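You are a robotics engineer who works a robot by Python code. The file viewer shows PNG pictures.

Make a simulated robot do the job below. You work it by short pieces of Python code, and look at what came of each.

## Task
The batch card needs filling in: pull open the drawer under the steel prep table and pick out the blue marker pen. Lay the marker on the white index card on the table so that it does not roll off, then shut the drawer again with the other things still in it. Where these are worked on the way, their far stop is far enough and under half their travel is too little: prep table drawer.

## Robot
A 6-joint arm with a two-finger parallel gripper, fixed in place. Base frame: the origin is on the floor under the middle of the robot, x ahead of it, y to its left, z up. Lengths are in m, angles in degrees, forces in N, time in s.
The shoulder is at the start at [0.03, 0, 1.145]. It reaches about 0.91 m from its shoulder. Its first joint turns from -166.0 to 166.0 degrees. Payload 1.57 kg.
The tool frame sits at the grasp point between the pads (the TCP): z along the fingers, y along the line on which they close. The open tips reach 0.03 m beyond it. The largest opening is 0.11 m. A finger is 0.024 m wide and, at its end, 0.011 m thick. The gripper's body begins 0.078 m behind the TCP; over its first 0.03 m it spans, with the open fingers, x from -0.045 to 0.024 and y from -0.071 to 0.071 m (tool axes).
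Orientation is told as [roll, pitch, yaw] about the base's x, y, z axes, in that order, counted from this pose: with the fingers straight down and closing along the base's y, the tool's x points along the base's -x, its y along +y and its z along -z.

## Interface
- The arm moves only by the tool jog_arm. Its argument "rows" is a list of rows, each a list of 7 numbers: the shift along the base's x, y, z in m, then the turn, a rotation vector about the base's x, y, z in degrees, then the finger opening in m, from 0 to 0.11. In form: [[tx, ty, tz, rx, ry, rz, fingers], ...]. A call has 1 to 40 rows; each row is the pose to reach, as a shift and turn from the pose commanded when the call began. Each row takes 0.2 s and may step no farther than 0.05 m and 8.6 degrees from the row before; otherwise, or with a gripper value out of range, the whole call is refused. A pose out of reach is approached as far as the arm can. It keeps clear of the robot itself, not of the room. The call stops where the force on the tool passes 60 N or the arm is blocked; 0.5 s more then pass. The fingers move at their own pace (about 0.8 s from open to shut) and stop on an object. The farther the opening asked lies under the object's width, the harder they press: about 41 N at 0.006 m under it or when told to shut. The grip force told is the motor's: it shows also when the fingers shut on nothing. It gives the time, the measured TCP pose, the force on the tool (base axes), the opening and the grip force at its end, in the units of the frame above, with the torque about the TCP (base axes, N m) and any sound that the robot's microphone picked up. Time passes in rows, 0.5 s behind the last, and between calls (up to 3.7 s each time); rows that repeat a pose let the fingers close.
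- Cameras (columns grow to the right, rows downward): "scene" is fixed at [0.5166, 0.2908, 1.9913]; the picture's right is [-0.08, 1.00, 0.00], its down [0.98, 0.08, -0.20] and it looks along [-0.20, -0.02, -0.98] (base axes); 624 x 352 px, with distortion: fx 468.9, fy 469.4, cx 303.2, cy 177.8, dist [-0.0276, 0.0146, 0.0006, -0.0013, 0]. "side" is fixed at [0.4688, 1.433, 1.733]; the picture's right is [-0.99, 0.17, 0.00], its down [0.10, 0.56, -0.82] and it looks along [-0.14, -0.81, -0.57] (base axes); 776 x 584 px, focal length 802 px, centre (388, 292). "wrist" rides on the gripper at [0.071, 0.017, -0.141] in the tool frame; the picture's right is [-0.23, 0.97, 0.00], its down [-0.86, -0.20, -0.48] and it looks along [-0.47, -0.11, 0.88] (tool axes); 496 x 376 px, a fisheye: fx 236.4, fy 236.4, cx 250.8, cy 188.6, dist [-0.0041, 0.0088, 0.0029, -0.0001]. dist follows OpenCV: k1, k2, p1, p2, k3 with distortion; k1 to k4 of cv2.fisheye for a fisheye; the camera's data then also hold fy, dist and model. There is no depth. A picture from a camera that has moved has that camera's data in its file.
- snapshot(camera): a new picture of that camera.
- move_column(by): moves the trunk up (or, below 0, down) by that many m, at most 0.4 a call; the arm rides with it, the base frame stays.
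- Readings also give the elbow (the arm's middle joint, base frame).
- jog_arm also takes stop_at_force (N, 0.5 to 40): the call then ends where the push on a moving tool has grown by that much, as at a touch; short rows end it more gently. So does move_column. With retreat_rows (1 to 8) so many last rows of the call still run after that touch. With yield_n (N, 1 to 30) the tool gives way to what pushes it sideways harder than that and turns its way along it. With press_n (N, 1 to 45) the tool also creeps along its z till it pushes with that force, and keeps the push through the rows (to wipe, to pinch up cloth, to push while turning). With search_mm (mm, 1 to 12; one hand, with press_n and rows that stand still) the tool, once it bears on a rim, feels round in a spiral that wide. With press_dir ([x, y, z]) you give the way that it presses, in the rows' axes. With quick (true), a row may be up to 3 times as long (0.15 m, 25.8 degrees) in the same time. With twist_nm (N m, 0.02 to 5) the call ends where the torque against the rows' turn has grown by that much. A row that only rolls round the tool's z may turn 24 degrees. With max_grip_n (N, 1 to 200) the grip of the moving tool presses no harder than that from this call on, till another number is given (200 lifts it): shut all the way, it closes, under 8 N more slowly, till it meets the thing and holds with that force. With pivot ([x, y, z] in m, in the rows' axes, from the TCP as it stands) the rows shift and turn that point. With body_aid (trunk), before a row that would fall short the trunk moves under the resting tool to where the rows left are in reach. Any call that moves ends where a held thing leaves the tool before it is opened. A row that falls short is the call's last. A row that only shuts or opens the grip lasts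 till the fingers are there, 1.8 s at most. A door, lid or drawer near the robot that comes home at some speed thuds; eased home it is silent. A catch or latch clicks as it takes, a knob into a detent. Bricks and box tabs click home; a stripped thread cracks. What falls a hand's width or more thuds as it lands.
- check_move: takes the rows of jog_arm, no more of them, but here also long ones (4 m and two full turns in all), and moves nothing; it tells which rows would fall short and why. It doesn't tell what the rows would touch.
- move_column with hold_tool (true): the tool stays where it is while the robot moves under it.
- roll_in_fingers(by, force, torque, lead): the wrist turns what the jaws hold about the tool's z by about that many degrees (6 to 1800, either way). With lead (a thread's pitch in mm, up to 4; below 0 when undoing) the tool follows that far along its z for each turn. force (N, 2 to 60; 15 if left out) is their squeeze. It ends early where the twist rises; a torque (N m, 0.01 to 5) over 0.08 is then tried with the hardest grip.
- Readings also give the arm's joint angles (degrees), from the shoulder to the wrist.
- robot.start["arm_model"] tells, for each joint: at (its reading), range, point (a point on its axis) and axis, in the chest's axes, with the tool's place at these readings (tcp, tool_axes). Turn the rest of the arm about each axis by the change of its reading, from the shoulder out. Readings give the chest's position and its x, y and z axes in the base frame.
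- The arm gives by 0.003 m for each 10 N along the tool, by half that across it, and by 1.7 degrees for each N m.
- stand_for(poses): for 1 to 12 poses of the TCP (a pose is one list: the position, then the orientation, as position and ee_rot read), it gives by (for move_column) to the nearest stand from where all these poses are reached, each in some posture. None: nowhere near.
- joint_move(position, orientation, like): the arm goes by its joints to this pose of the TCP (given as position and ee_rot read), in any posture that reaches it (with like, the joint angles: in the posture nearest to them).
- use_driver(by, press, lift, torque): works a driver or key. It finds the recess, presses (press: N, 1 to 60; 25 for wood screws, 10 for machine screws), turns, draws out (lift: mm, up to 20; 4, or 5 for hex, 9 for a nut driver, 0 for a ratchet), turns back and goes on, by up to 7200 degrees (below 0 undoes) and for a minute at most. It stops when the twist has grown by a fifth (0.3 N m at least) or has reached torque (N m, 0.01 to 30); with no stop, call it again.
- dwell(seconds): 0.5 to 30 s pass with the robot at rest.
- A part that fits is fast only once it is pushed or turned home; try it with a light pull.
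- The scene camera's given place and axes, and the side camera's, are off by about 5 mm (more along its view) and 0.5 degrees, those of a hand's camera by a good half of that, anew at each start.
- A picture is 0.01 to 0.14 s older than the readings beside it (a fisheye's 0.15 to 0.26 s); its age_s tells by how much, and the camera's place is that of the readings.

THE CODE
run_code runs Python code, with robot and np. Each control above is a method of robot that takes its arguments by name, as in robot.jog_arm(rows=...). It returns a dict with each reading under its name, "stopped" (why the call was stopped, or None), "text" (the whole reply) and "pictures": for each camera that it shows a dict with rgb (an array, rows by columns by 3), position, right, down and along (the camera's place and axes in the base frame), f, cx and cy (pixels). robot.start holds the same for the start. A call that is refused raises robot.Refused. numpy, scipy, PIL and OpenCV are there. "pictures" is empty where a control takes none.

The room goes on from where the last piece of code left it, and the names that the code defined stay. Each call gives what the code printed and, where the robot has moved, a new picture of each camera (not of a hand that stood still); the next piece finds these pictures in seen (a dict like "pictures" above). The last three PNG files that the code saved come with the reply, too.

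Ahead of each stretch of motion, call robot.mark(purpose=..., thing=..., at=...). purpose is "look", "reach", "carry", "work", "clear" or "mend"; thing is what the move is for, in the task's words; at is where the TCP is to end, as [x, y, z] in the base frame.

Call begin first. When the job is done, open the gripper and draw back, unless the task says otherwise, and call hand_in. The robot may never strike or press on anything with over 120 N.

Request:
begin()

```text
The code runs in /workdir/runs/start0.
t: 0.0
position: [0.2273, 0.3872, 1.0986]
ee_rot: [0.0, 0.0, 0.0]
force: [0.4, 0.1, -0.4]
ft_torque: [0.0, 0.03, -0.02]
finger_gap: 0.1101
gripper_force: 0.1
joint angles: [-63.1, 17.6, 0.0, 101.0, -20.0, 72.2, 43.1]
elbow: [0.0942, 0.1235, 1.4626]
trunk travel left (down, up): [-0.138, 0.452]
chest position: [-0.0005, -0.0003, 1.1446]
chest axes: [[1.0, 0.0, 0.0], [0.0, 1.0, 0.0], [0.0, 0.0, 1.0]]
at 0 s; pictures: scene, wrist, side
```

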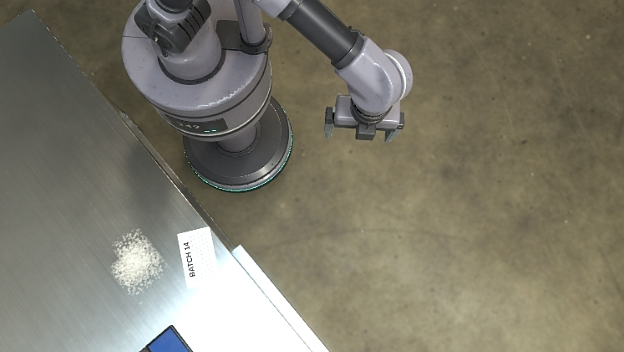

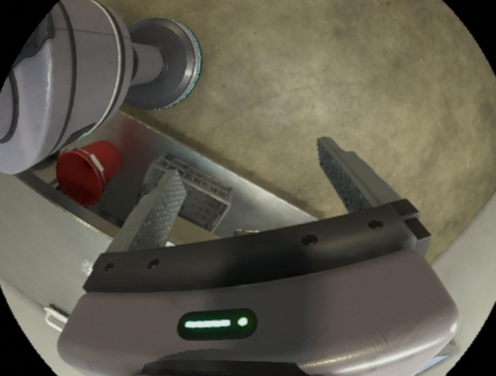

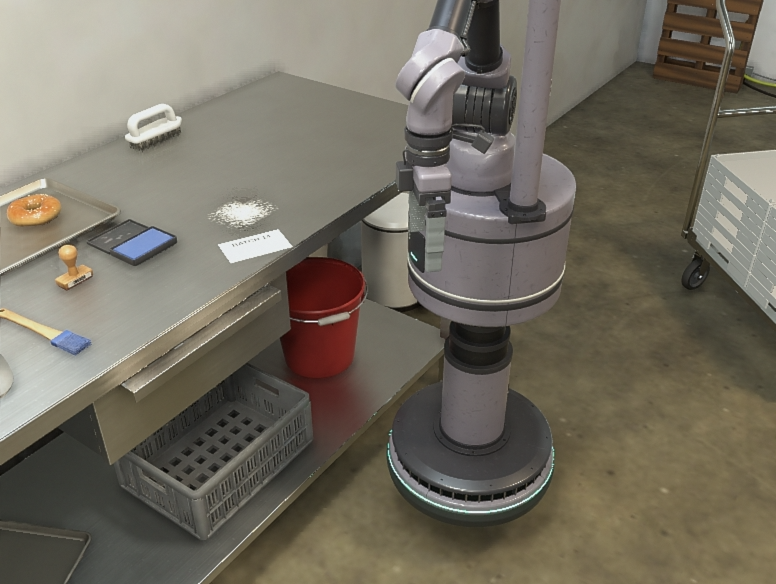

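```python
from PIL import Image
import cv2, json
S=robot.start
print(S.keys())
print(S['arm_model'])
for k,p in S['pictures'].items():
    print(k,{a:(b if a!='rgb' else b.shape) for a,b in p.items()})
def crop(p,box,s,name):
    im=Image.fromarray(p['rgb']).crop(box); im=im.resize((im.width*s,im.height*s),Image.BICUBIC); im.save(name)
P=S['pictures']
crop(P['side'],(60,200,340,480),4,'a.png')
crop(P['scene'],(120,170,380,352),4,'b.png')
```

```text
dict_keys(['stopped', 'text', 't', 'position', 'ee_rot', 'force', 'ft_torque', 'finger_gap', 'gripper_force', 'joint angles', 'elbow', 'trunk travel left (down, up)', 'chest position', 'chest axes', 'pictures', 'arm_model'])
{'at': [-63.14, 17.64, 0.0, 101.01, -20.04, 72.2, 43.1], 'range': [[-164.0, 164.0], [-84.0, 118.0], [0.0, 0.0], [2.0, 147.0], [-164.0, 164.0], [-164.0, 164.0], [-172.0, 172.0]], 'point': [[0.03, 0.0, -0.1619], [0.03, 0.0, 0.0], [0.0441, 0.0278, 0.0981], [0.0927, 0.1238, 0.316], [0.1408, 0.2188, 0.2995], [0.2262, 0.3874, 0.1962], [0.2262, 0.3874, 0.1262]], 'axis': [[0.0, 0.0, -1.0], [-0.8921, 0.4518, 0.0], [0.0, 0.0, 0.0], [-0.8921, 0.4518, 0.0], [0.3965, 0.7829, -0.4794], [-0.5917, 0.6322, -0.5002], [0.0, 0.0, -1.0]], 'slides': [False, False, False, False, False, False, False], 'tcp': [0.2262, 0.3874, -0.0468], 'tool_axes': [[-1.0, 0.0, 0.0], [0.0, 1.0, 0.0], [0.0, 0.0, -1.0]]}
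scene {'position': array([0.5166, 0.2908, 1.9913]), 'right': array([-0.0781,  0.9969,  0.    ]), 'down': array([ 0.9767,  0.0765, -0.2007]), 'along': array([-0.2001, -0.0157, -0.9797]), 'f': 468.9, 'cx': 303.2, 'cy': 177.8, 'fy': 469.4, 'dist': array([-0.0276,  0.0146,  0.0006, -0.0013,  0.    ]), 'model': 'radial', 'age_s': 0.083, 'rgb': (352, 624, 3)}
wrist {'position': array([0.1565, 0.4056, 1.2368]), 'right': array([ 2.277e-01,  9.738e-01, -8.000e-04]), 'down': array([ 0.8547, -0.1995,  0.4792]), 'along': array([ 0.4664, -0.1098, -0.8777]), 'f': 236.4, 'cx': 250.8, 'cy': 188.6, 'fy': 236.4, 'dist': array([-0.0041,  0.0088,  0.0029, -0.0001]), 'model': 'fisheye', 'age_s': 0.208, 'rgb': (376, 496, 3)}
side {'position': array([0.4688, 1.433 , 1.733 ]), 'right': array([-0.9851,  0.1719,  0.    ]), 'down': array([ 0.098 ,  0.5615, -0.8216]), 'along': array([-0.1413, -0.8094, -0.57  ]), 'f': 802.3, 'cx': 388.0, 'cy': 292.0, 'age_s': 0.081, 'rgb': (584, 776, 3)}
at 0 s; pictures: a.png, b.png
```

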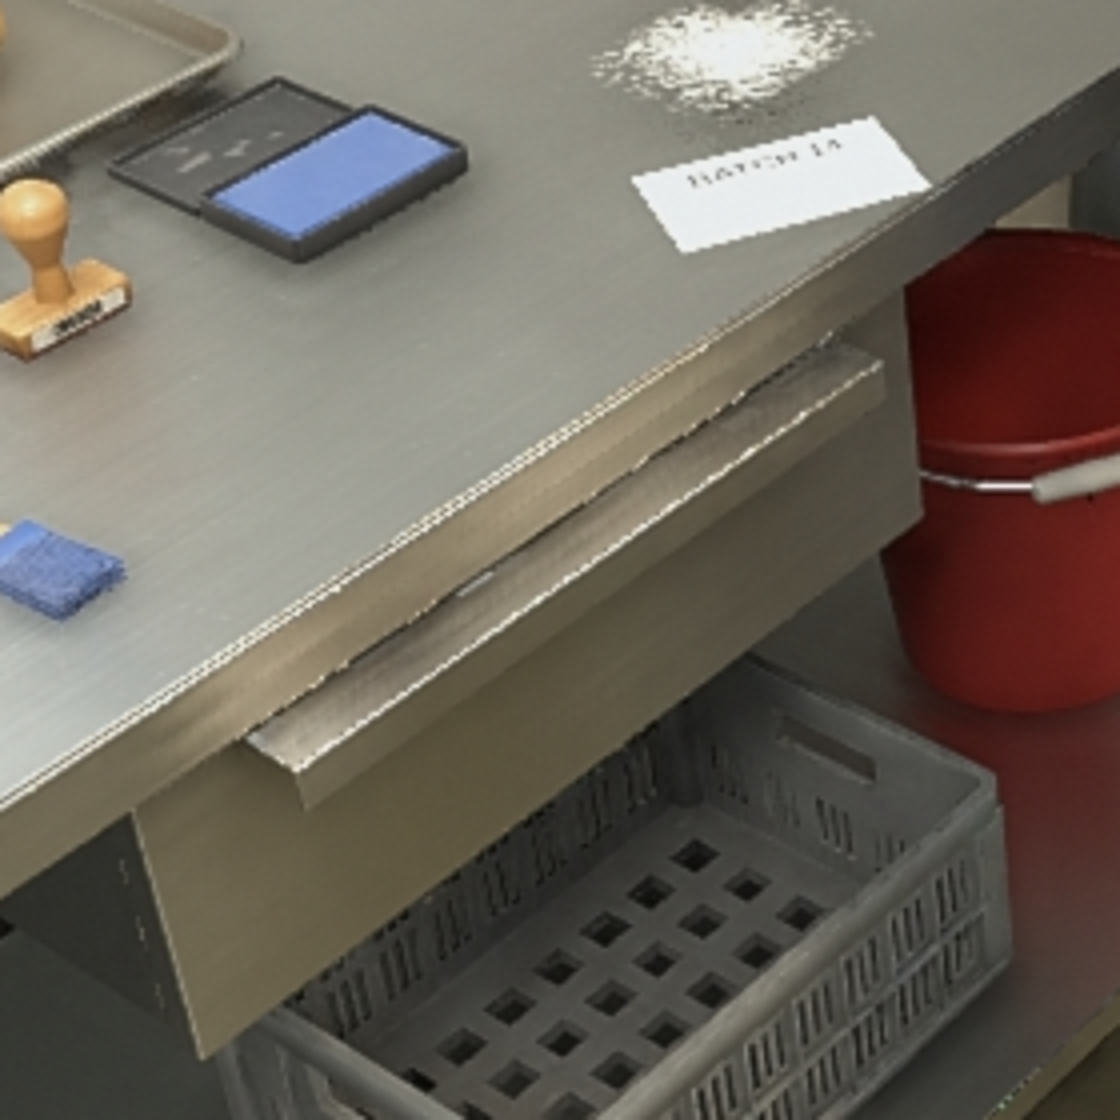

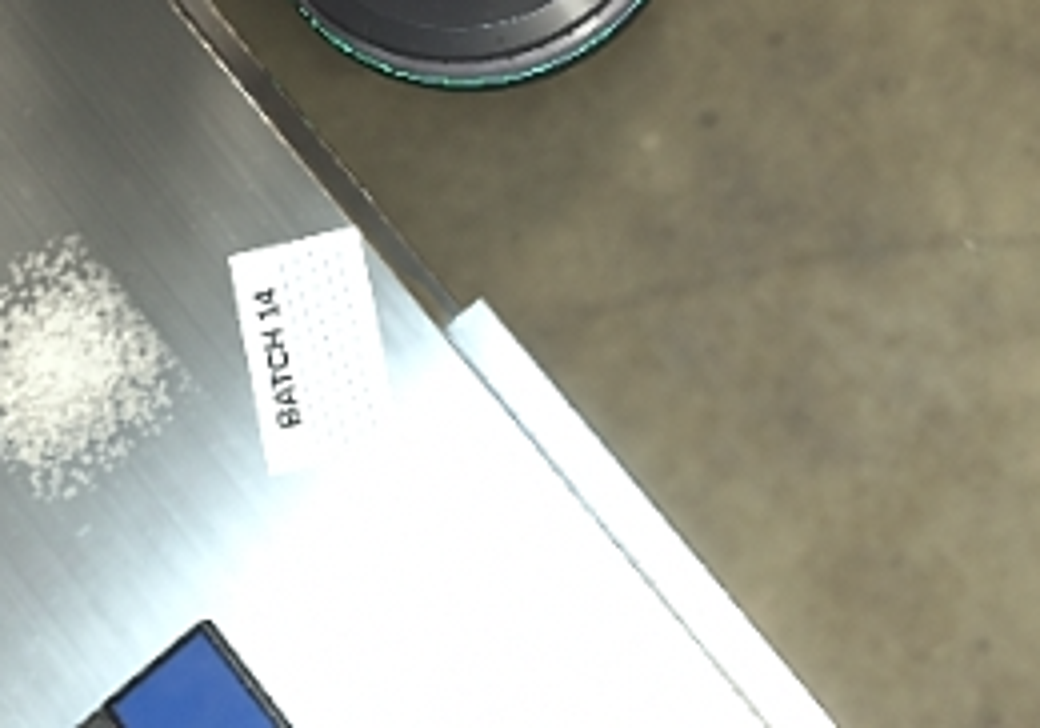

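```python
from scipy.spatial.transform import Rotation as R
np.set_printoptions(precision=4,suppress=True)
def ray(p,u,v):
    K=np.array([[p['f'],0,p['cx']],[0,p.get('fy',p['f']),p['cy']],[0,0,1.]])
    pt=np.array([[[u,v]]],float)
    m=p.get('model')
    if m=='fisheye': x,y=cv2.fisheye.undistortPoints(pt,K,np.array(p['dist'],float))[0,0]
    elif m=='radial': x,y=cv2.undistortPoints(pt,K,np.array(p['dist'],float))[0,0]
    else: x,y=(u-p['cx'])/p['f'],(v-p['cy'])/p['f']
    d=x*np.array(p['right'])+y*np.array(p['down'])+np.array(p['along'])
    return np.array(p['position']),d/np.linalg.norm(d)
def proj(p,X):
    X=np.atleast_2d(np.array(X,float))-p['position']
    c=np.stack([X@p['right'],X@p['down'],X@p['along']],1)
    K=np.array([[p['f'],0,p['cx']],[0,p.get('fy',p['f']),p['cy']],[0,0,1.]])
    m=p.get('model')
    if m=='fisheye': return cv2.fisheye.projectPoints(c[None],np.zeros(3),np.zeros(3),K,np.array(p['dist'],float))[0][0]
    return cv2.projectPoints(c,np.zeros(3),np.zeros(3),K,np.array(p.get('dist',np.zeros(5)),float))[0][:,0]
def tri(*rs):
    A=np.zeros((3,3));b=np.zeros(3)
    for o,d in rs:
        M=np.eye(3)-np.outer(d,d);A+=M;b+=M@o
    X=np.linalg.solve(A,b)
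    return X,[float(np.linalg.norm(np.cross(X-o,d)).round(4)) for o,d in rs]
def atz(p,u,v,z):
    o,d=ray(p,u,v);return o+d*(z-o[2])/d[2]
sc,sd=P['scene'],P['side']
fs=lambda x,y:(60+x/4-.5,200+y/4-.5)
fc=lambda x,y:(120+x/4-.5,170+y/4-.5)
pairs={'card near-robot far':((874,117),(229,257)),'card near edge':((931,187),(358,226)),'card 3':((632,176),(270,474)),'lip corner':((881,365),(482,298)),'pad':((467,148),(207,620))}
for k,(a,b) in pairs.items(): print(k,tri(ray(sd,*fs(*a)),ray(sc,*fc(*b))))
crop(sd,(100,350,180,420),12,'a.png')
crop(sd,(230,255,310,335),12,'b.png')
crop(P['wrist'],(0,100,330,376),3,'c.png')
```

```text
card near-robot far (array([ 0.4473, -0.0083,  0.9028]), [0.0015, 0.0015])
card near edge (array([0.4236, 0.064 , 0.902 ]), [0.0014, 0.0014])
card 3 (array([0.5681, 0.0313, 0.9041]), [0.0004, 0.0004])
lip corner (array([0.4566, 0.1324, 0.8455]), [0.0011, 0.0011])
pad (array([0.648 , 0.0091, 0.9154]), [0.0008, 0.0008])
at 0 s; pictures: a.png, b.png, c.png
```

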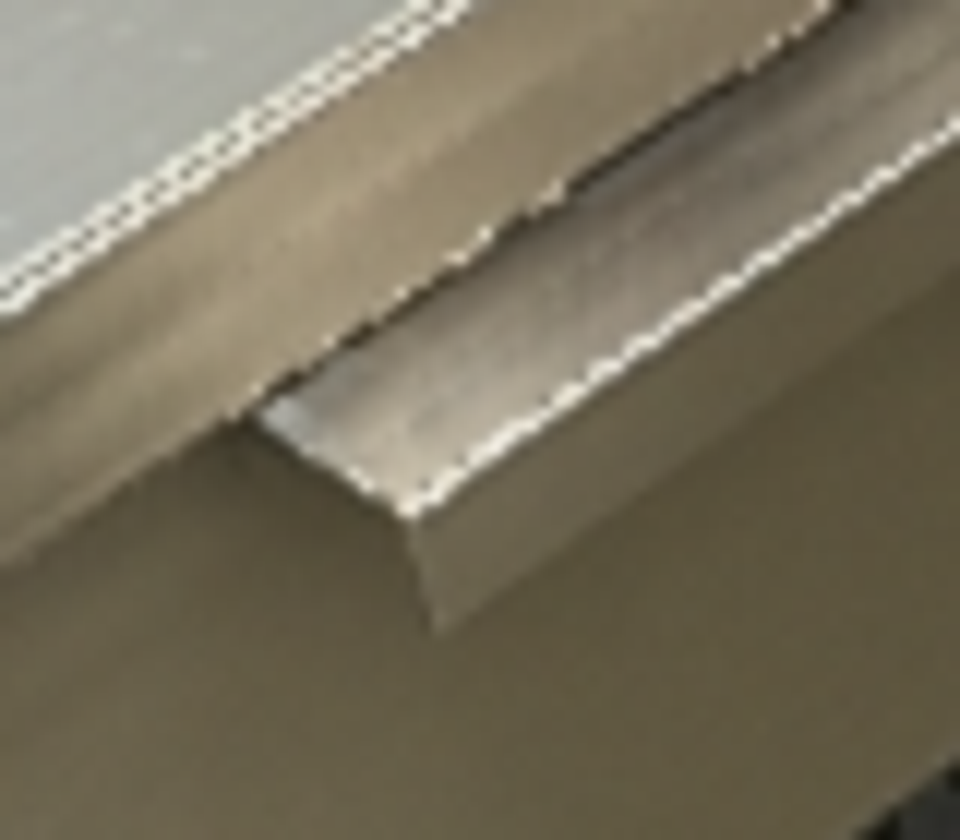

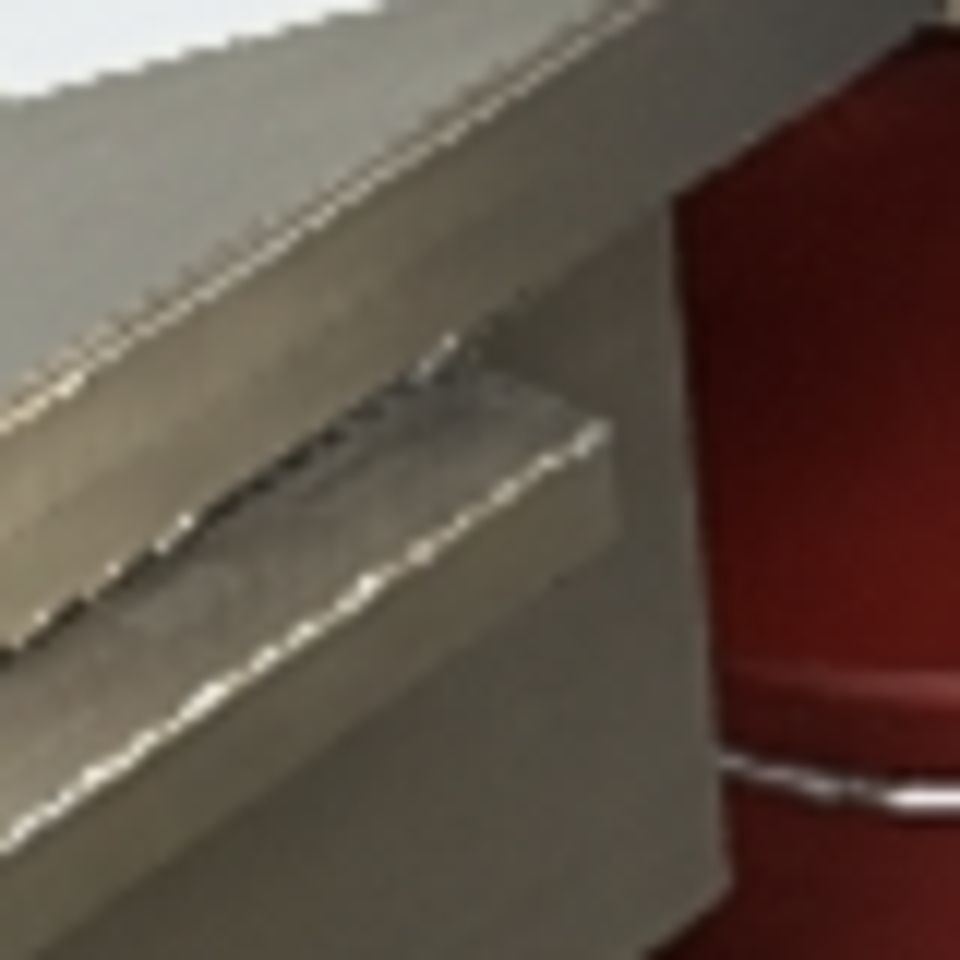

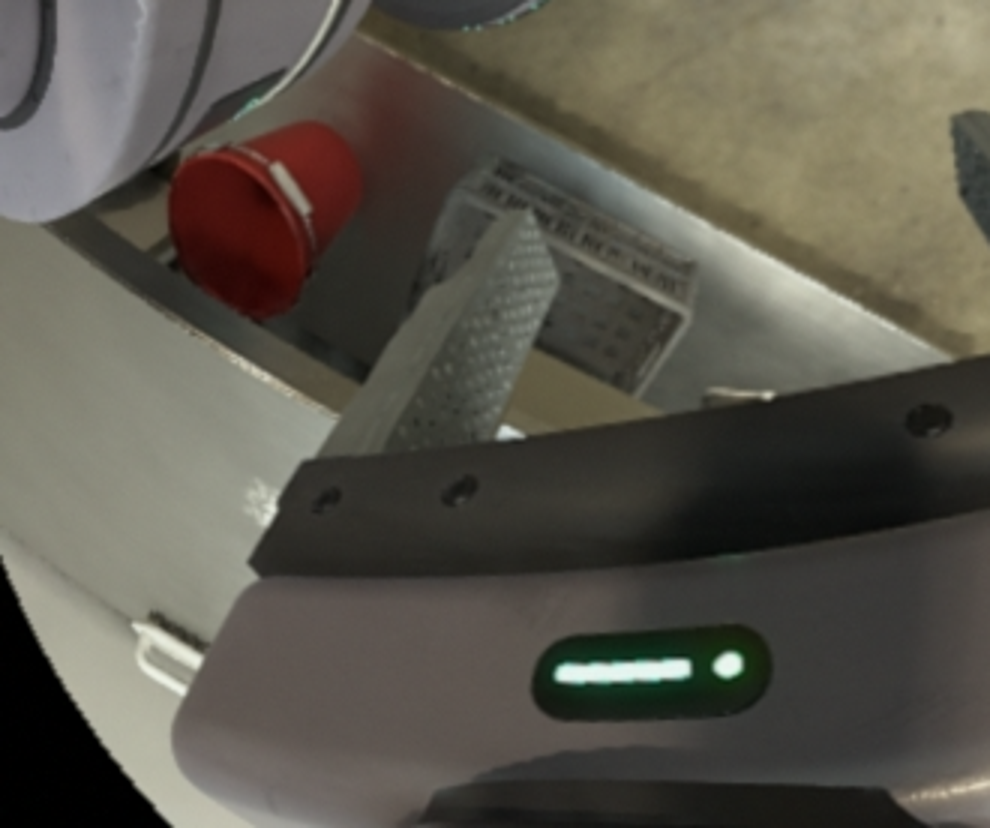

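```python
zt=0.902
# table edge
for pt in [(172,0),(358,228),(446,335),(770,726)]: print('edge sc',atz(sc,*fc(*pt),zt))
for pt in [(0,803),(400,543),(700,343),(931,188)]: print('edge sd',atz(sd,*fs(*pt),zt))
zl=0.8455
for pt in [(482,298),(838,726),(447,330)]: print('lip sc',atz(sc,*fc(*pt),zl))
fa=lambda x,y:(100+x/12-.5,350+y/12-.5)
fb=lambda x,y:(230+x/12-.5,255+y/12-.5)
A=atz(sd,*fa(408,514),zl);B=atz(sd,*fb(607,427),zl)
print(A,B,np.linalg.norm(A-B),np.degrees(np.arctan2(*(A-B)[1::-1])))
u=(A-B)/np.linalg.norm(A-B); n=np.array([-u[1],u[0],0])
def loc(X): return np.array([(X-B)@u,(X-B)@n,X[2]])
print('lip back',loc(atz(sd,*fa(255,418),zl)),loc(atz(sd,*fb(485,362),zl)))
def atn(p,uv,nn):
    o,d=ray(p,*uv);return o+d*((B+n*nn-o)@n)/(d@n)
print('lip bottom',loc(atn(sd,fa(437,637),0)),loc(atn(sd,fb(615,540),0)))
for nn in (-0.028,-0.035,-0.042):
    print(nn,'front',[loc(atn(sd,fs(*q),nn)) for q in [(133,812),(203,1058),(922,516),(904,285)]])
print('table edge',[loc(atz(sd,*fs(*pt),zt)) for pt in [(0,803),(400,543),(700,343)]],[loc(atz(sc,*fc(*pt),zt)) for pt in [(172,0),(446,335),(770,726)]])
print('table lower edge',[loc(atn(sd,fs(*q),-0.03)) for q in [(0,895),(245,735),(904,285)]])
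```

```text
edge sc [ 0.3001 -0.0625  0.902 ]
edge sc [0.4262 0.0642 0.902 ]
edge sc [0.4832 0.1219 0.902 ]
edge sc [0.6818 0.3234 0.902 ]
edge sd [0.8048 0.4517 0.902 ]
edge sd [0.6643 0.3128 0.902 ]
edge sd [0.5372 0.183  0.902 ]
edge sd [0.4223 0.0648 0.902 ]
lip sc [0.4577 0.1325 0.8455]
lip sc [0.6873 0.3645 0.8455]
lip sc [0.4785 0.1134 0.8455]
[0.7108 0.3859 0.8455] [0.4547 0.1302 0.8455] 0.36193831111278624 44.9600586230446
lip back [ 0.3609 -0.033   0.8455] [-0.0026 -0.0288  0.8455]
lip bottom [0.362  0.     0.8229] [ 0.0006 -0.      0.8234]
-0.028 front [array([ 0.4199, -0.028 ,  0.8517]), array([ 0.4196, -0.028 ,  0.7102]), array([-0.0473, -0.028 ,  0.7096]), array([-0.0489, -0.028 ,  0.8537])]
-0.035 front [array([ 0.4161, -0.035 ,  0.8452]), array([ 0.4158, -0.035 ,  0.7025]), array([-0.0546, -0.035 ,  0.702 ]), array([-0.0562, -0.035 ,  0.8472])]
-0.042 front [array([ 0.4123, -0.042 ,  0.8386]), array([ 0.412 , -0.042 ,  0.6949]), array([-0.0619, -0.042 ,  0.6944]), array([-0.0635, -0.042 ,  0.8406])]
table edge [array([ 0.4749, -0.0199,  0.902 ]), array([ 0.2774, -0.0189,  0.902 ]), array([ 0.0957, -0.0209,  0.902 ])] [array([-0.2455, -0.0271,  0.902 ]), array([ 0.0143, -0.0261,  0.902 ]), array([ 0.2973, -0.0237,  0.902 ])]
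table lower edge [array([ 0.4809, -0.03  ,  0.8531]), array([ 0.3622, -0.03  ,  0.8503]), array([-0.051 , -0.03  ,  0.8519])]
at 0 s; pictures: none, as the robot has not moved
```

```python
from scipy.spatial.transform import Slerp
u=np.array([1,1,0])/2**.5; n=np.array([-1,1,0])/2**.5; Z=np.array([0,0,1.])
B=np.array([0.456,0.1313,0.])
def W(a,b,z): return B+a*u+b*n+z*Z
def loc(X): X=np.array(X); return np.array([(X-B)@u,(X-B)@n,X[2]])
R0=R.from_matrix(np.diag([-1.,1,-1]))
def rot_of(e): return R.from_euler('xyz',e,degrees=True)*R0
def eul(r): return (r*R0.inv()).as_euler('xyz',degrees=True)
def axes(x,z): x=np.array(x,float);z=np.array(z,float); return R.from_matrix(np.stack([x,np.cross(z,x),z],1))
cur=dict(p=np.array(S['position']),r=rot_of(S['ee_rot']),g=0.11)
def row(p,r,g): return [*map(float,np.array(p)-cur['p']),*map(float,(r*cur['r'].inv()).as_rotvec(degrees=True)),float(g)]
Rl=axes(-u,-n)
print(eul(Rl))
for Rx in (Rl,axes(u,-n)):
    rows=[row(W(.18,.10,.834),Rx,.06),row(W(.18,.012,.834),Rx,.06)]+[row(W(.18,d,.834),Rx,.06) for d in (.1,.2,.3,.4,.45,.5)]
    print(robot.check_move(rows=rows)['text'])
    print(robot.stand_for(poses=[[*map(float,W(.18,d,.834)),*map(float,eul(Rx))] for d in (.012,.2,.4,.5)])['text'])
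M=S['arm_model']
def fk(q,chest=np.array([0,0,1.1446]),pts=False):
    T=np.eye(4);out=[]
    for i in range(7):
        a=np.array(M['axis'][i]);p=np.array(M['point'][i])
        out.append(T[:3,:3]@p+T[:3,3]+chest)
        if not a.any(): continue
        Rm=R.from_rotvec(a/np.linalg.norm(a)*np.radians(q[i]-M['at'][i])).as_matrix()
        Ti=np.eye(4);Ti[:3,:3]=Rm;Ti[:3,3]=p-Rm@p;T=T@Ti
    pos=T[:3,:3]@np.array(M['tcp'])+T[:3,3]+chest
    r=R.from_matrix(T[:3,:3]@np.array(M['tool_axes']).T)
    return (pos,r,out) if pts else (pos,r)
from scipy.optimize import least_squares
idx=[0,1,3,4,5,6]
def ik(p,r,q0,chest=np.array([0,0,1.1446])):
    def f(x):
        q=np.zeros(7);q[idx]=x;pp,rr=fk(q,chest)
        return np.r_[(pp-p),0.3*(rr*r.inv()).as_rotvec()]
    s=least_squares(f,np.array(q0)[idx]);q=np.zeros(7);q[idx]=s.x
    return q,np.linalg.norm(s.fun)
q=np.array(S['joint angles'])
sl=Slerp([0,1],R.concatenate([cur['r'],Rl]))
for t in np.linspace(0,1,9):
    q,e=ik(cur['p']*(1-t)+t*W(.18,.1,.834),sl(t),q);print(round(t,2),q.round(0),round(e,4))
for d in (.012,.1,.2,.3,.4,.45,.5):
    q,e=ik(W(.18,d,.834),Rl,q);print(d,q.round(0),round(e,4))
```

```text
[-90.   0.  45.]
would fall short: row 1, 4, 5, 6, 7, 8 (row 1: the arm is stretched; short by 0.003 m and 1.0 degrees; no clear posture reaches the last pose from here; with body_aid the robot looks for a place from which the rows are in reach)
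by: None
would fall short: row 1, 2, 3, 4, 5, 6, 7, 8 (row 1: joint 6 at its end (1 is at the shoulder); short by 0.223 m and 85.0 degrees; no clear posture reaches the last pose from here; with body_aid the robot looks for a place from which the rows are in reach)
by: None
0.0 [-63.  18.   0. 101. -20.  72.  43.] 0.0
0.12 [-63.  26.   0.  95. -32.  78.  41.] 0.0
0.25 [-64.  35.   0.  89. -44.  84.  39.] 0.0
0.38 [-64.  44.   0.  83. -55.  90.  37.] 0.0
0.5 [-64.  54.   0.  76. -67.  96.  33.] 0.0
0.62 [-63.  65.   0.  69. -80. 103.  29.] 0.0
0.75 [-62.  76.   0.  59. -93. 110.  22.] 0.0
0.88 [ -61.   89.    0.   46. -108.  118.   12.] 0.0
1.0 [ -58.  112.    0.   13. -127.  125.   -9.] 0.0019
0.012 [ -50.  122.    0.   -7. -126.  116.  -14.] 0.0
0.1 [ -58.  112.    0.   13. -127.  125.   -9.] 0.0019
0.2 [ -68.  110.    0.   13. -128.  135.  -15.] 0.0235
0.3 [ -76.  109.    0.   13. -129.  142.  -20.] 0.0559
0.4 [ -84.  107.    0.   13. -129.  147.  -24.] 0.0981
0.45 [ -87.  106.    0.   13. -129.  148.  -25.] 0.1224
0.5 [ -91.  105.    0.   13. -128.  148.  -25.] 0.1485
at 0 s; pictures: scene, wrist, side
```

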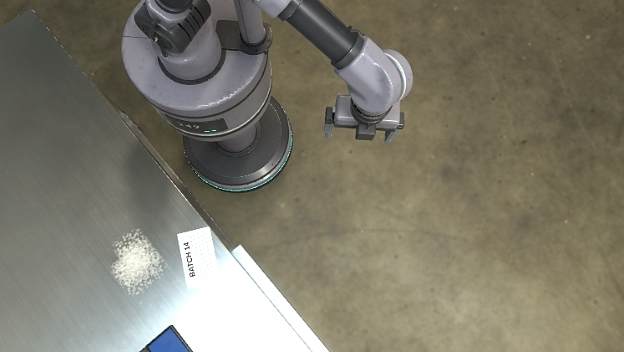

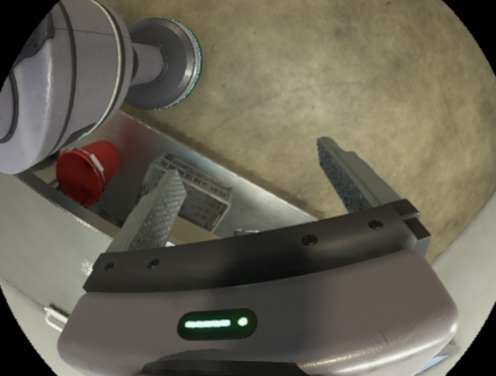

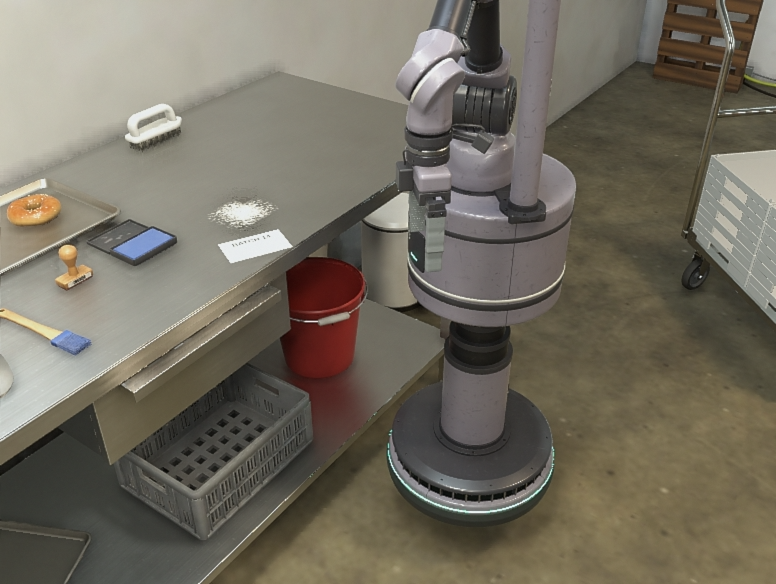

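```python
def Rlip(phi): return R.from_euler('z',phi,degrees=True)*Rl
print(Rlip(30).as_matrix()[:,2]@u)
for dz in (0,-0.12):
  for a in (0.05,0.12,0.18):
    for phi in (15,30,40):
        ch=np.array([0,0,1.1446+dz])
        q=np.array(S['joint angles']);sl=Slerp([0,1],R.concatenate([cur['r'],Rlip(phi)]))
        for t in np.linspace(0,1,6): q,e=ik((cur['p']+dz*Z)*(1-t)+t*W(a,.1,.834),sl(t),q,ch)
        o=[]
        for d in (.012,.2,.35,.45):
            q,e=ik(W(a,d,.834),Rlip(phi),q,ch);o.append(str(q[idx].round(0).astype(int))+('' if e<1e-4 else 'X'))
        print(dz,a,phi,*o)
```

```text
0.5000000000000001
0 0.05 15 [ -51   83   97 -135  109   54] [ -76   85   84 -112  114   42] [ -90   94   55 -113  133   14] [ -97  111   13 -142  164  -35]X
0 0.05 30 [ -47   83  108 -156  117   60] [ -77   83   97 -123  109   55] [ -93   87   75 -113  117   33] [ -99   97   46 -118  132    8]
0 0.05 40 [ -43   83  113 -175  126   58] [ -77   83  105 -134  111   62] [ -94   85   85 -118  112   44] [-101   91   63 -116  120   24]
0 0.12 15 [ -50   86   81 -134  106   43] [ -72   90   66 -118  116   28] [ -85  112   13 -131  143  -19]X [ -92  109   13 -130  145  -22]X
0 0.12 30 [ -47   83   95 -153  108   54] [ -72   85   84 -128  109   44] [ -87   93   58 -119  118   22] [ -94  111   13 -128  132  -13]X
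0 0.12 40 [ -43   83  102 -169  114   56] [ -71   83   93 -138  108   52] [ -87   88   72 -124  111   34] [ -95   98   45 -122  118   13]
0 0.18 15 [ -49   91   64 -132  103   33] [ -69   98   44 -122  117   13] [ -82  110   13 -126  132  -14]X [ -89  108   13 -125  134  -16]X
0 0.18 30 [ -47   86   81 -149  101   47] [ -69   89   69 -129  106   34] [ -83  102   34 -124  117    7] [ -90  110   13 -124  122   -9]X
0 0.18 40 [ -44   84   89 -164  103   53] [ -68   86   81 -139  104   44] [ -83   93   57 -126  108   25] [ -91  111   13 -125  115   -4]X
-0.12 0.05 15 [ -51   63  113 -134  109   51] [ -76   66  100 -113  115   38] [ -90   74   75 -113  133   13] [ -96   86   44 -135  159  -24]
-0.12 0.05 30 [ -47   62  124 -155  114   58] [ -77   63  113 -123  110   51] [ -93   68   91 -113  118   30] [ -99   76   68 -117  131   10]
-0.12 0.05 40 [ -43   62  130 -173  122   57] [ -77   62  121 -134  110   58] [ -94   66  101 -118  112   40] [-101   72   81 -117  120   22]
-0.12 0.12 15 [ -50   67   97 -133  106   41] [ -72   71   84 -119  117   26] [ -85   81   56 -122  136   -1] [ -92  100   13 -149  161  -46]X
-0.12 0.12 30 [ -47   63  111 -151  106   51] [ -72   66  100 -127  109   41] [ -87   73   77 -119  118   21] [ -94   83   50 -124  130   -2]
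-0.12 0.12 40 [ -43   62  117 -167  109   55] [ -71   64  109 -138  107   49] [ -87   69   89 -124  111   32] [ -95   77   68 -122  118   15]
-0.12 0.18 15 [ -49   71   82 -132  103   31] [ -69   77   67 -122  117   15] [ -81   97   20 -134  140  -25] [ -89   99   13 -137  144  -33]X
-0.12 0.18 30 [ -47   67   97 -148   99   45] [ -69   70   87 -129  106   33] [ -83   79   62 -123  117   12] [ -90  101   13 -131  130  -23]X
-0.12 0.18 40 [ -44   65  105 -162  100   51] [ -68   67   97 -138  103   42] [ -83   73   76 -126  108   25] [ -91   83   51 -124  115    6]
at 0 s; pictures: none, as the robot has not moved
```

```python
def bez(pts,t):
    pts=[np.array(p,float) for p in pts]
    while len(pts)>1: pts=[a*(1-t)+b*t for a,b in zip(pts,pts[1:])]
    return pts[0]
def trap(t,a=.25):
    v=1/(1-a)
    return v*t*t/(2*a) if t<a else (1-v*(1-t)**2/(2*a) if t>1-a else v*(t-a/2))
def plan(ctrl,r1,g1,step=.035,ang=7.,rspan=(0,1),gspan=(0,1),nmin=3,rfun=None):
    pts=[cur['p']]+list(ctrl)
    sl=Slerp([0,1],R.concatenate([cur['r'],r1]))
    sp=lambda t,s:float(np.clip((t-s[0])/(s[1]-s[0]),0,1))
    rf=rfun or (lambda t: sl(sp(t,rspan)))
    ts=np.linspace(0,1,301)
    ps=[bez(pts,t) for t in ts];rs=[rf(t) for t in ts]
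    c=np.r_[0,np.cumsum([max(np.linalg.norm(ps[i+1]-ps[i])/step,np.degrees((rs[i+1]*rs[i].inv()).magnitude())/ang)+1e-9 for i in range(300)])]
    N=max(nmin,int(np.ceil(c[-1]/.8)))
    out=[]
    for k in range(1,N+1):
        t=np.interp(trap(k/N,.2)*c[-1],c,ts)
        out.append((bez(pts,t),rf(t),cur['g']+(g1-cur['g'])*sp(t,gspan)))
    return out
def rows_of(pl): return [row(*x) for x in pl]
def go(pl,**kw):
    global last
    last=robot.jog_arm(rows=rows_of(pl),**kw)
    if last['stopped'] or 'yield_n' in kw or 'press_n' in kw: cur.update(p=np.array(last['position']),r=rot_of(last['ee_rot']),g=pl[-1][2])
    else: cur.update(p=np.array(pl[-1][0]),r=pl[-1][1],g=pl[-1][2])
    print(last['text']);print('loc',loc(last['position']),'cmd',loc(cur['p']),'F(u,n,z)',np.array(last['force'])@np.stack([u,n,Z],1))
    return last
Rg=Rlip(28); zg=Rg.as_matrix()[:,2]
G=W(.06,.014,.834); pre=G-zg*.05
pl=plan([pre-zg*.12+Z*.02,pre],Rg,.05,rspan=(0,.9))
print(len(pl),robot.check_move(rows=rows_of(pl)+[row(G,Rg,.05)]+[row(G+n*d,Rg,.02) for d in (.1,.2,.3,.35,.4,.45,.5)])['text'])
q=np.array(S['joint angles'])
for p,r,g in pl+[(G,Rg,0)]:
    q,e=ik(p,r,q);print(loc(p),q.round(0),[loc(x).round(2) for x in fk(q,pts=True)[2][4:6]])
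```

```text
21 would fall short: row 25, 26, 27, 28, 29 (row 25: the arm would meet the robot's body; short by 0.042 m and 0.0 degrees; no clear posture reaches the last pose from here; with body_aid the robot looks for a place from which the rows are in reach)
[0.0187 0.3403 1.0953] [-63.  18.   0. 101. -21.  72.  43.] [array([-0.16,  0.28,  1.44]), array([0.02, 0.34, 1.34])]
[0.0172 0.3332 1.0857] [-63.  19.   0. 102. -23.  71.  43.] [array([-0.16,  0.29,  1.44]), array([0.02, 0.35, 1.33])]
[0.0149 0.3215 1.0701] [-64.  20.   0. 104. -26.  70.  44.] [array([-0.15,  0.29,  1.43]), array([0.02, 0.35, 1.31])]
[0.012  0.3054 1.049 ] [-64.  22.   0. 106. -31.  68.  46.] [array([-0.15,  0.3 ,  1.42]), array([0.02, 0.35, 1.29])]
[0.0091 0.2866 1.0251] [-65.  24.   0. 108. -37.  66.  49.] [array([-0.14,  0.3 ,  1.4 ]), array([0.01, 0.36, 1.26])]
[0.0067 0.2681 1.0025] [-66.  27.   0. 110. -44.  65.  52.] [array([-0.13,  0.31,  1.38]), array([0.01, 0.36, 1.23])]
[0.005  0.2501 0.9813] [-67.  31.   0. 112. -51.  64.  56.] [array([-0.12,  0.32,  1.36]), array([0.  , 0.37, 1.19])]
[0.0038 0.2326 0.9615] [-67.  34.   0. 113. -58.  63.  60.] [array([-0.11,  0.33,  1.34]), array([-0.  ,  0.37,  1.16])]
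[0.0033 0.2155 0.9431] [-68.  38.   0. 114. -66.  64.  64.] [array([-0.1 ,  0.33,  1.32]), array([-0.01,  0.37,  1.13])]
[0.0034 0.1989 0.9261] [-69.  42.   0. 115. -74.  66.  68.] [array([-0.09,  0.34,  1.29]), array([-0.02,  0.37,  1.09])]
[0.004  0.1827 0.9106] [-69.  47.   0. 116. -82.  68.  71.] [array([-0.08,  0.35,  1.27]), array([-0.02,  0.37,  1.06])]
[0.0053 0.167  0.8964] [-69.  52.   0. 116. -90.  72.  74.] [array([-0.07,  0.35,  1.24]), array([-0.03,  0.37,  1.03])]
[0.0071 0.1517 0.8837] [-69.  57.   0. 116. -97.  76.  75.] [array([-0.07,  0.35,  1.21]), array([-0.04,  0.36,  0.99])]
[0.0096 0.1369 0.8723] [ -68.   62.    0.  115. -105.   82.   76.] [array([-0.06,  0.35,  1.18]), array([-0.05,  0.36,  0.96])]
[0.0126 0.1226 0.8624] [ -67.   67.    0.  114. -112.   88.   75.] [array([-0.06,  0.35,  1.14]), array([-0.06,  0.34,  0.93])]
[0.0162 0.1087 0.8539] [ -66.   72.    0.  113. -120.   95.   73.] [array([-0.05,  0.34,  1.11]), array([-0.07,  0.33,  0.9 ])]
[0.0205 0.0953 0.8468] [ -64.   76.    0.  112. -128.  103.   70.] [array([-0.05,  0.33,  1.08]), array([-0.08,  0.32,  0.87])]
[0.0244 0.0845 0.842 ] [ -62.   80.    0.  110. -136.  110.   66.] [array([-0.05,  0.31,  1.06]), array([-0.09,  0.3 ,  0.85])]
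[0.0295 0.0725 0.8376] [ -59.   82.    0.  109. -141.  113.   64.] [array([-0.04,  0.3 ,  1.05]), array([-0.08,  0.29,  0.84])]
[0.0347 0.0617 0.8347] [ -57.   83.    0.  108. -143.  114.   63.] [array([-0.04,  0.28,  1.05]), array([-0.08,  0.28,  0.83])]
[0.0365 0.0581 0.834 ] [ -56.   83.    0.  108. -144.  114.   63.] [array([-0.04,  0.28,  1.05]), array([-0.08,  0.27,  0.83])]
[0.06  0.014 0.834] [ -48.   83.    0.  105. -152.  114.   59.] [array([-0.03,  0.23,  1.05]), array([-0.05,  0.23,  0.83])]
at 0 s; pictures: scene, wrist, side
```

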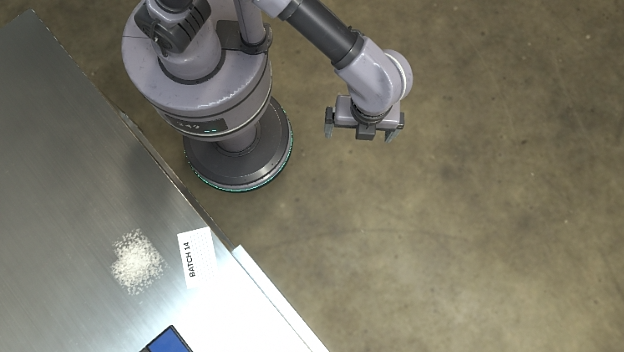

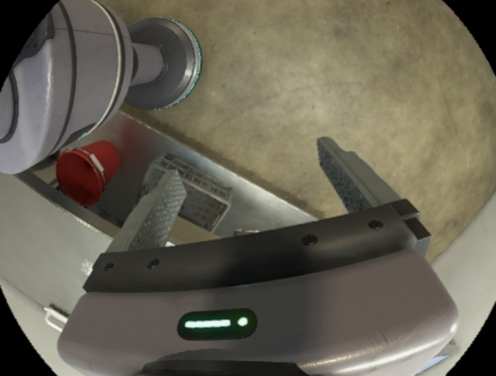

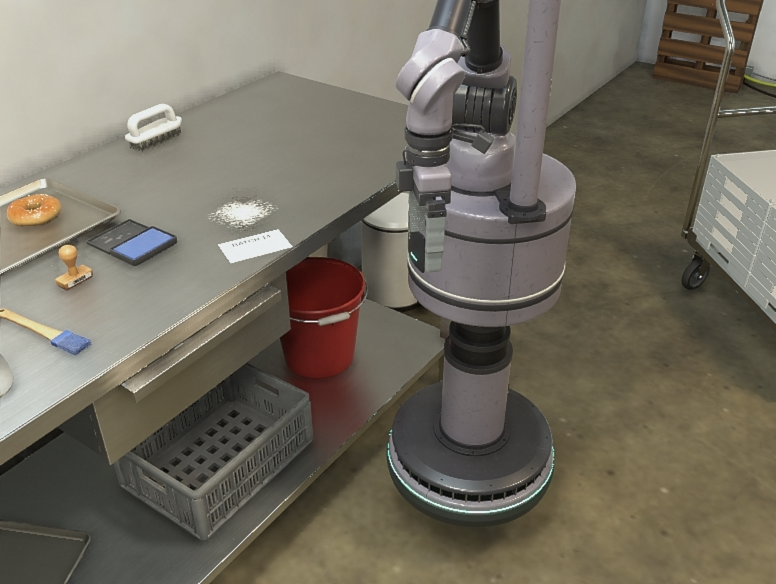

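```python
print('table back',loc(atz(sd,277,72,zt)))
for a,phi in ((.15,33),(.17,35),(.18,37),(.20,38)):
    Rg=Rlip(phi); zg=Rg.as_matrix()[:,2]
    G=W(a,.0135,.834); pre=G+n*.045
    pl=plan([pre+n*.10+Z*.02,pre],Rg,.05,rspan=(0,.9))
    ds=np.arange(.28,.47,.02)
    print(a,phi,len(pl),robot.check_move(rows=rows_of(pl)+[row(G,Rg,.05)]+[row(G+n*d,Rg,.02) for d in ds])['text'])
```

```text
table back [-0.8076 -0.717   0.902 ]
0.15 33 22 would fall short: row 27, 28, 29, 30, 31, 32, 33 (row 27: the arm would meet the robot's body; short by 0.014 m and 0.0 degrees; no clear posture reaches the last pose from here; with body_aid the robot looks for a place from which the rows are in reach)
0.17 35 22 would fall short: row 28, 29, 30, 31, 32, 33 (row 28: the arm would meet the robot's body; short by 0.018 m and 0.0 degrees; no clear posture reaches the last pose from here; with body_aid the robot looks for a place from which the rows are in reach)
0.18 37 22 would fall short: row 28, 29, 30, 31, 32, 33 (row 28: the arm would meet the robot's body; short by 0.011 m and 0.0 degrees; no clear posture reaches the last pose from here; with body_aid the robot looks for a place from which the rows are in reach)
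0.2 38 22 would fall short: row 29, 30, 31, 32, 33 (row 29: the arm would meet the robot's body; short by 0.014 m and 0.0 degrees; no clear posture reaches the last pose from here; with body_aid the robot looks for a place from which the rows are in reach)
at 0 s; pictures: scene, wrist, side
```

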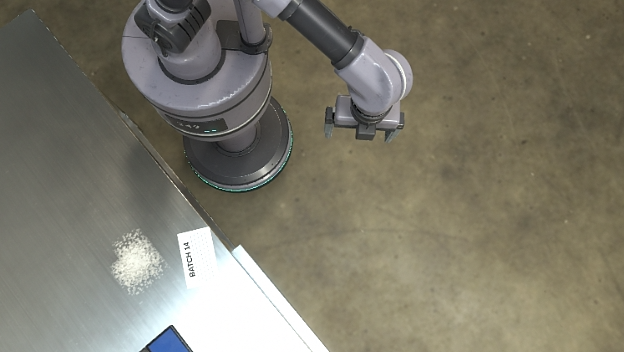

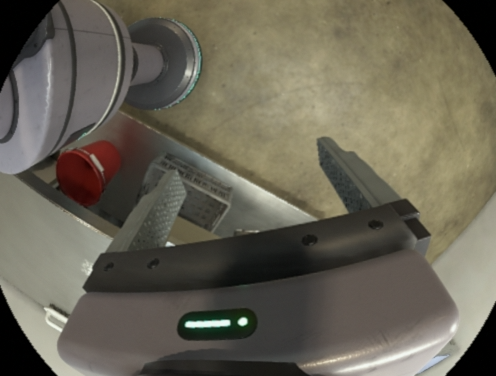

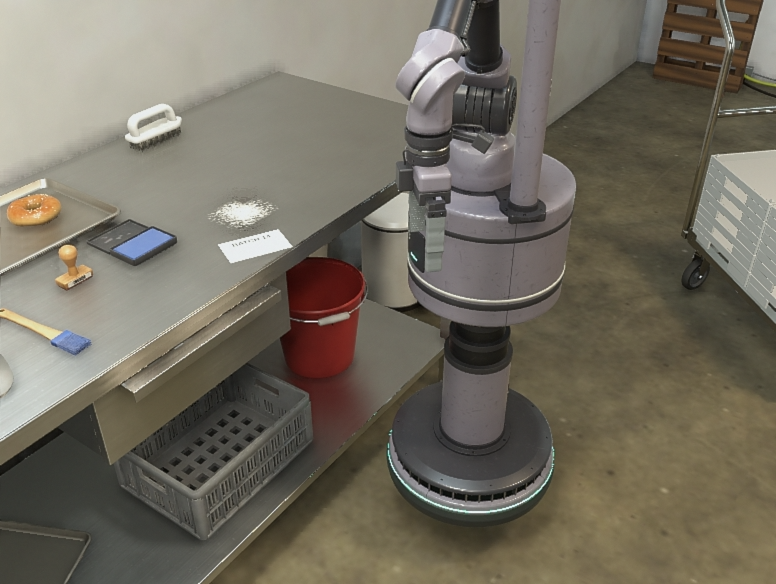

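```python
Rg=Rlip(36); zg=Rg.as_matrix()[:,2]
G=W(.195,.0135,.834); pre=G+n*.04
pl=plan([pre+n*.10+Z*.01,pre],Rg,.05,rspan=(0,.9))
c=robot.check_move(rows=rows_of(pl)+[row(G,Rg,.05)]+[row(G+n*d,Rg,.02) for d in (.1,.2,.3,.34)])['text'];print(c)
if 'short' not in c:
    robot.mark(purpose='reach',thing='prep table drawer',at=G.tolist())
    go(pl)
```

```text
every row is in reach
t: 4.8
position: [0.5545, 0.3075, 0.8328]
ee_rot: [-89.9, -0.1, 81.0]
force: [-0.7, 0.2, -0.5]
ft_torque: [-0.01, -0.03, 0.03]
finger_gap: 0.0511
gripper_force: 0.1
joint angles: [-50.6, 85.5, 0.0, 82.3, -151.0, 100.9, 48.3]
elbow: [0.2482, 0.2671, 1.1341]
joints allow a turn about the tool's z of: [120.0, -220.0]
trunk travel left (down, up): [-0.138, 0.452]
chest position: [-0.0005, -0.0003, 1.1446]
chest axes: [[1.0, 0.0, 0.0], [0.0, 1.0, 0.0], [0.0, 0.0, 1.0]]
loc [0.1942 0.0549 0.8328] cmd [0.195  0.0535 0.834 ] F(u,n,z) [-0.3536  0.6364 -0.5   ]
at 5 s; pictures: scene, wrist, side
```

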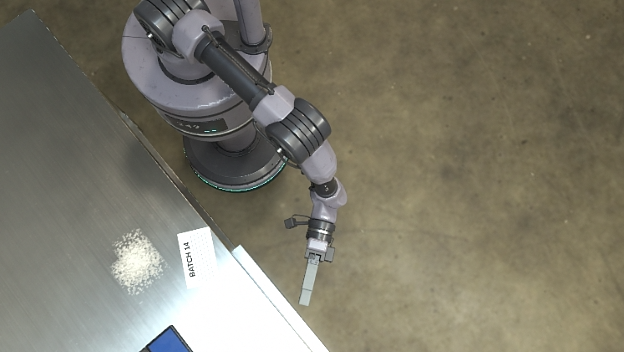

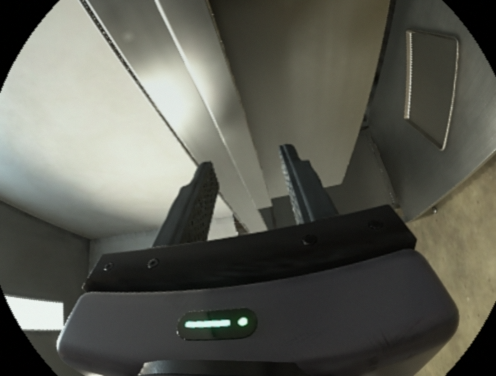

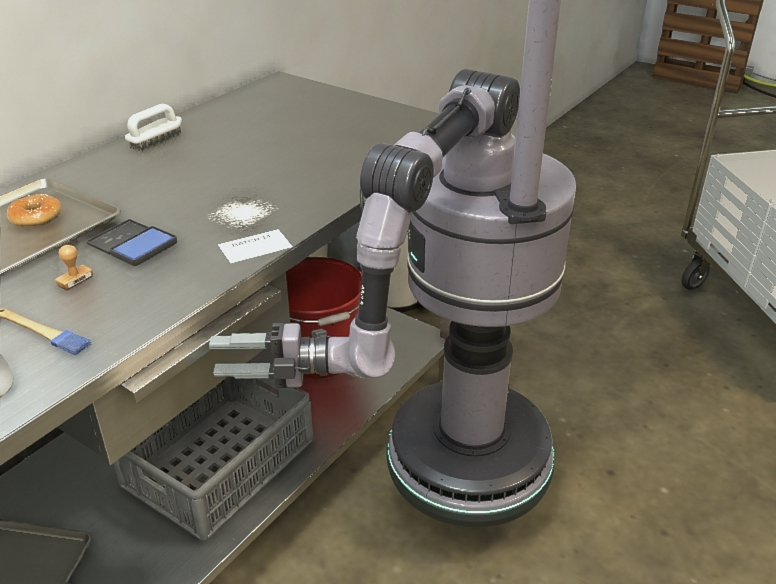

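```python
from PIL import ImageDraw
def over(p,box,s,name,sets):
    im=Image.fromarray(p['rgb']).crop(box); im=im.resize((im.width*s,im.height*s),Image.BICUBIC); d=ImageDraw.Draw(im)
    for X,c in sets:
        for a,b in proj(p,X):
            x,y=(a+.5-box[0])*s,(b+.5-box[1])*s; d.ellipse([x-2,y-2,x+2,y+2],fill=c)
    im.save(name)
def tips(rd):
    r=rot_of(rd['ee_rot']);g=rd['finger_gap']/2
    return [np.array(rd['position'])+r.apply([x,s*(g+t),.03]) for x in(-.012,.012) for s in(-1,1) for t in (0,.011)]
aa=np.linspace(0,.362,19)
sets=[([W(a,0,.8455) for a in aa],'red'),([W(a,0,.823) for a in aa],'blue'),([W(a,-.023,.902) for a in aa],'green'),([W(a,-.023,.86) for a in aa],'yellow'),(tips(last),'magenta')]
over(seen['wrist'],(80,0,360,260),4,'a.png',sets)
over(seen['scene'],(220,230,350,352),8,'b.png',sets)
over(seen['side'],(110,270,300,410),6,'c.png',sets)
```

```text
at 5 s; pictures: a.png, b.png, c.png
```

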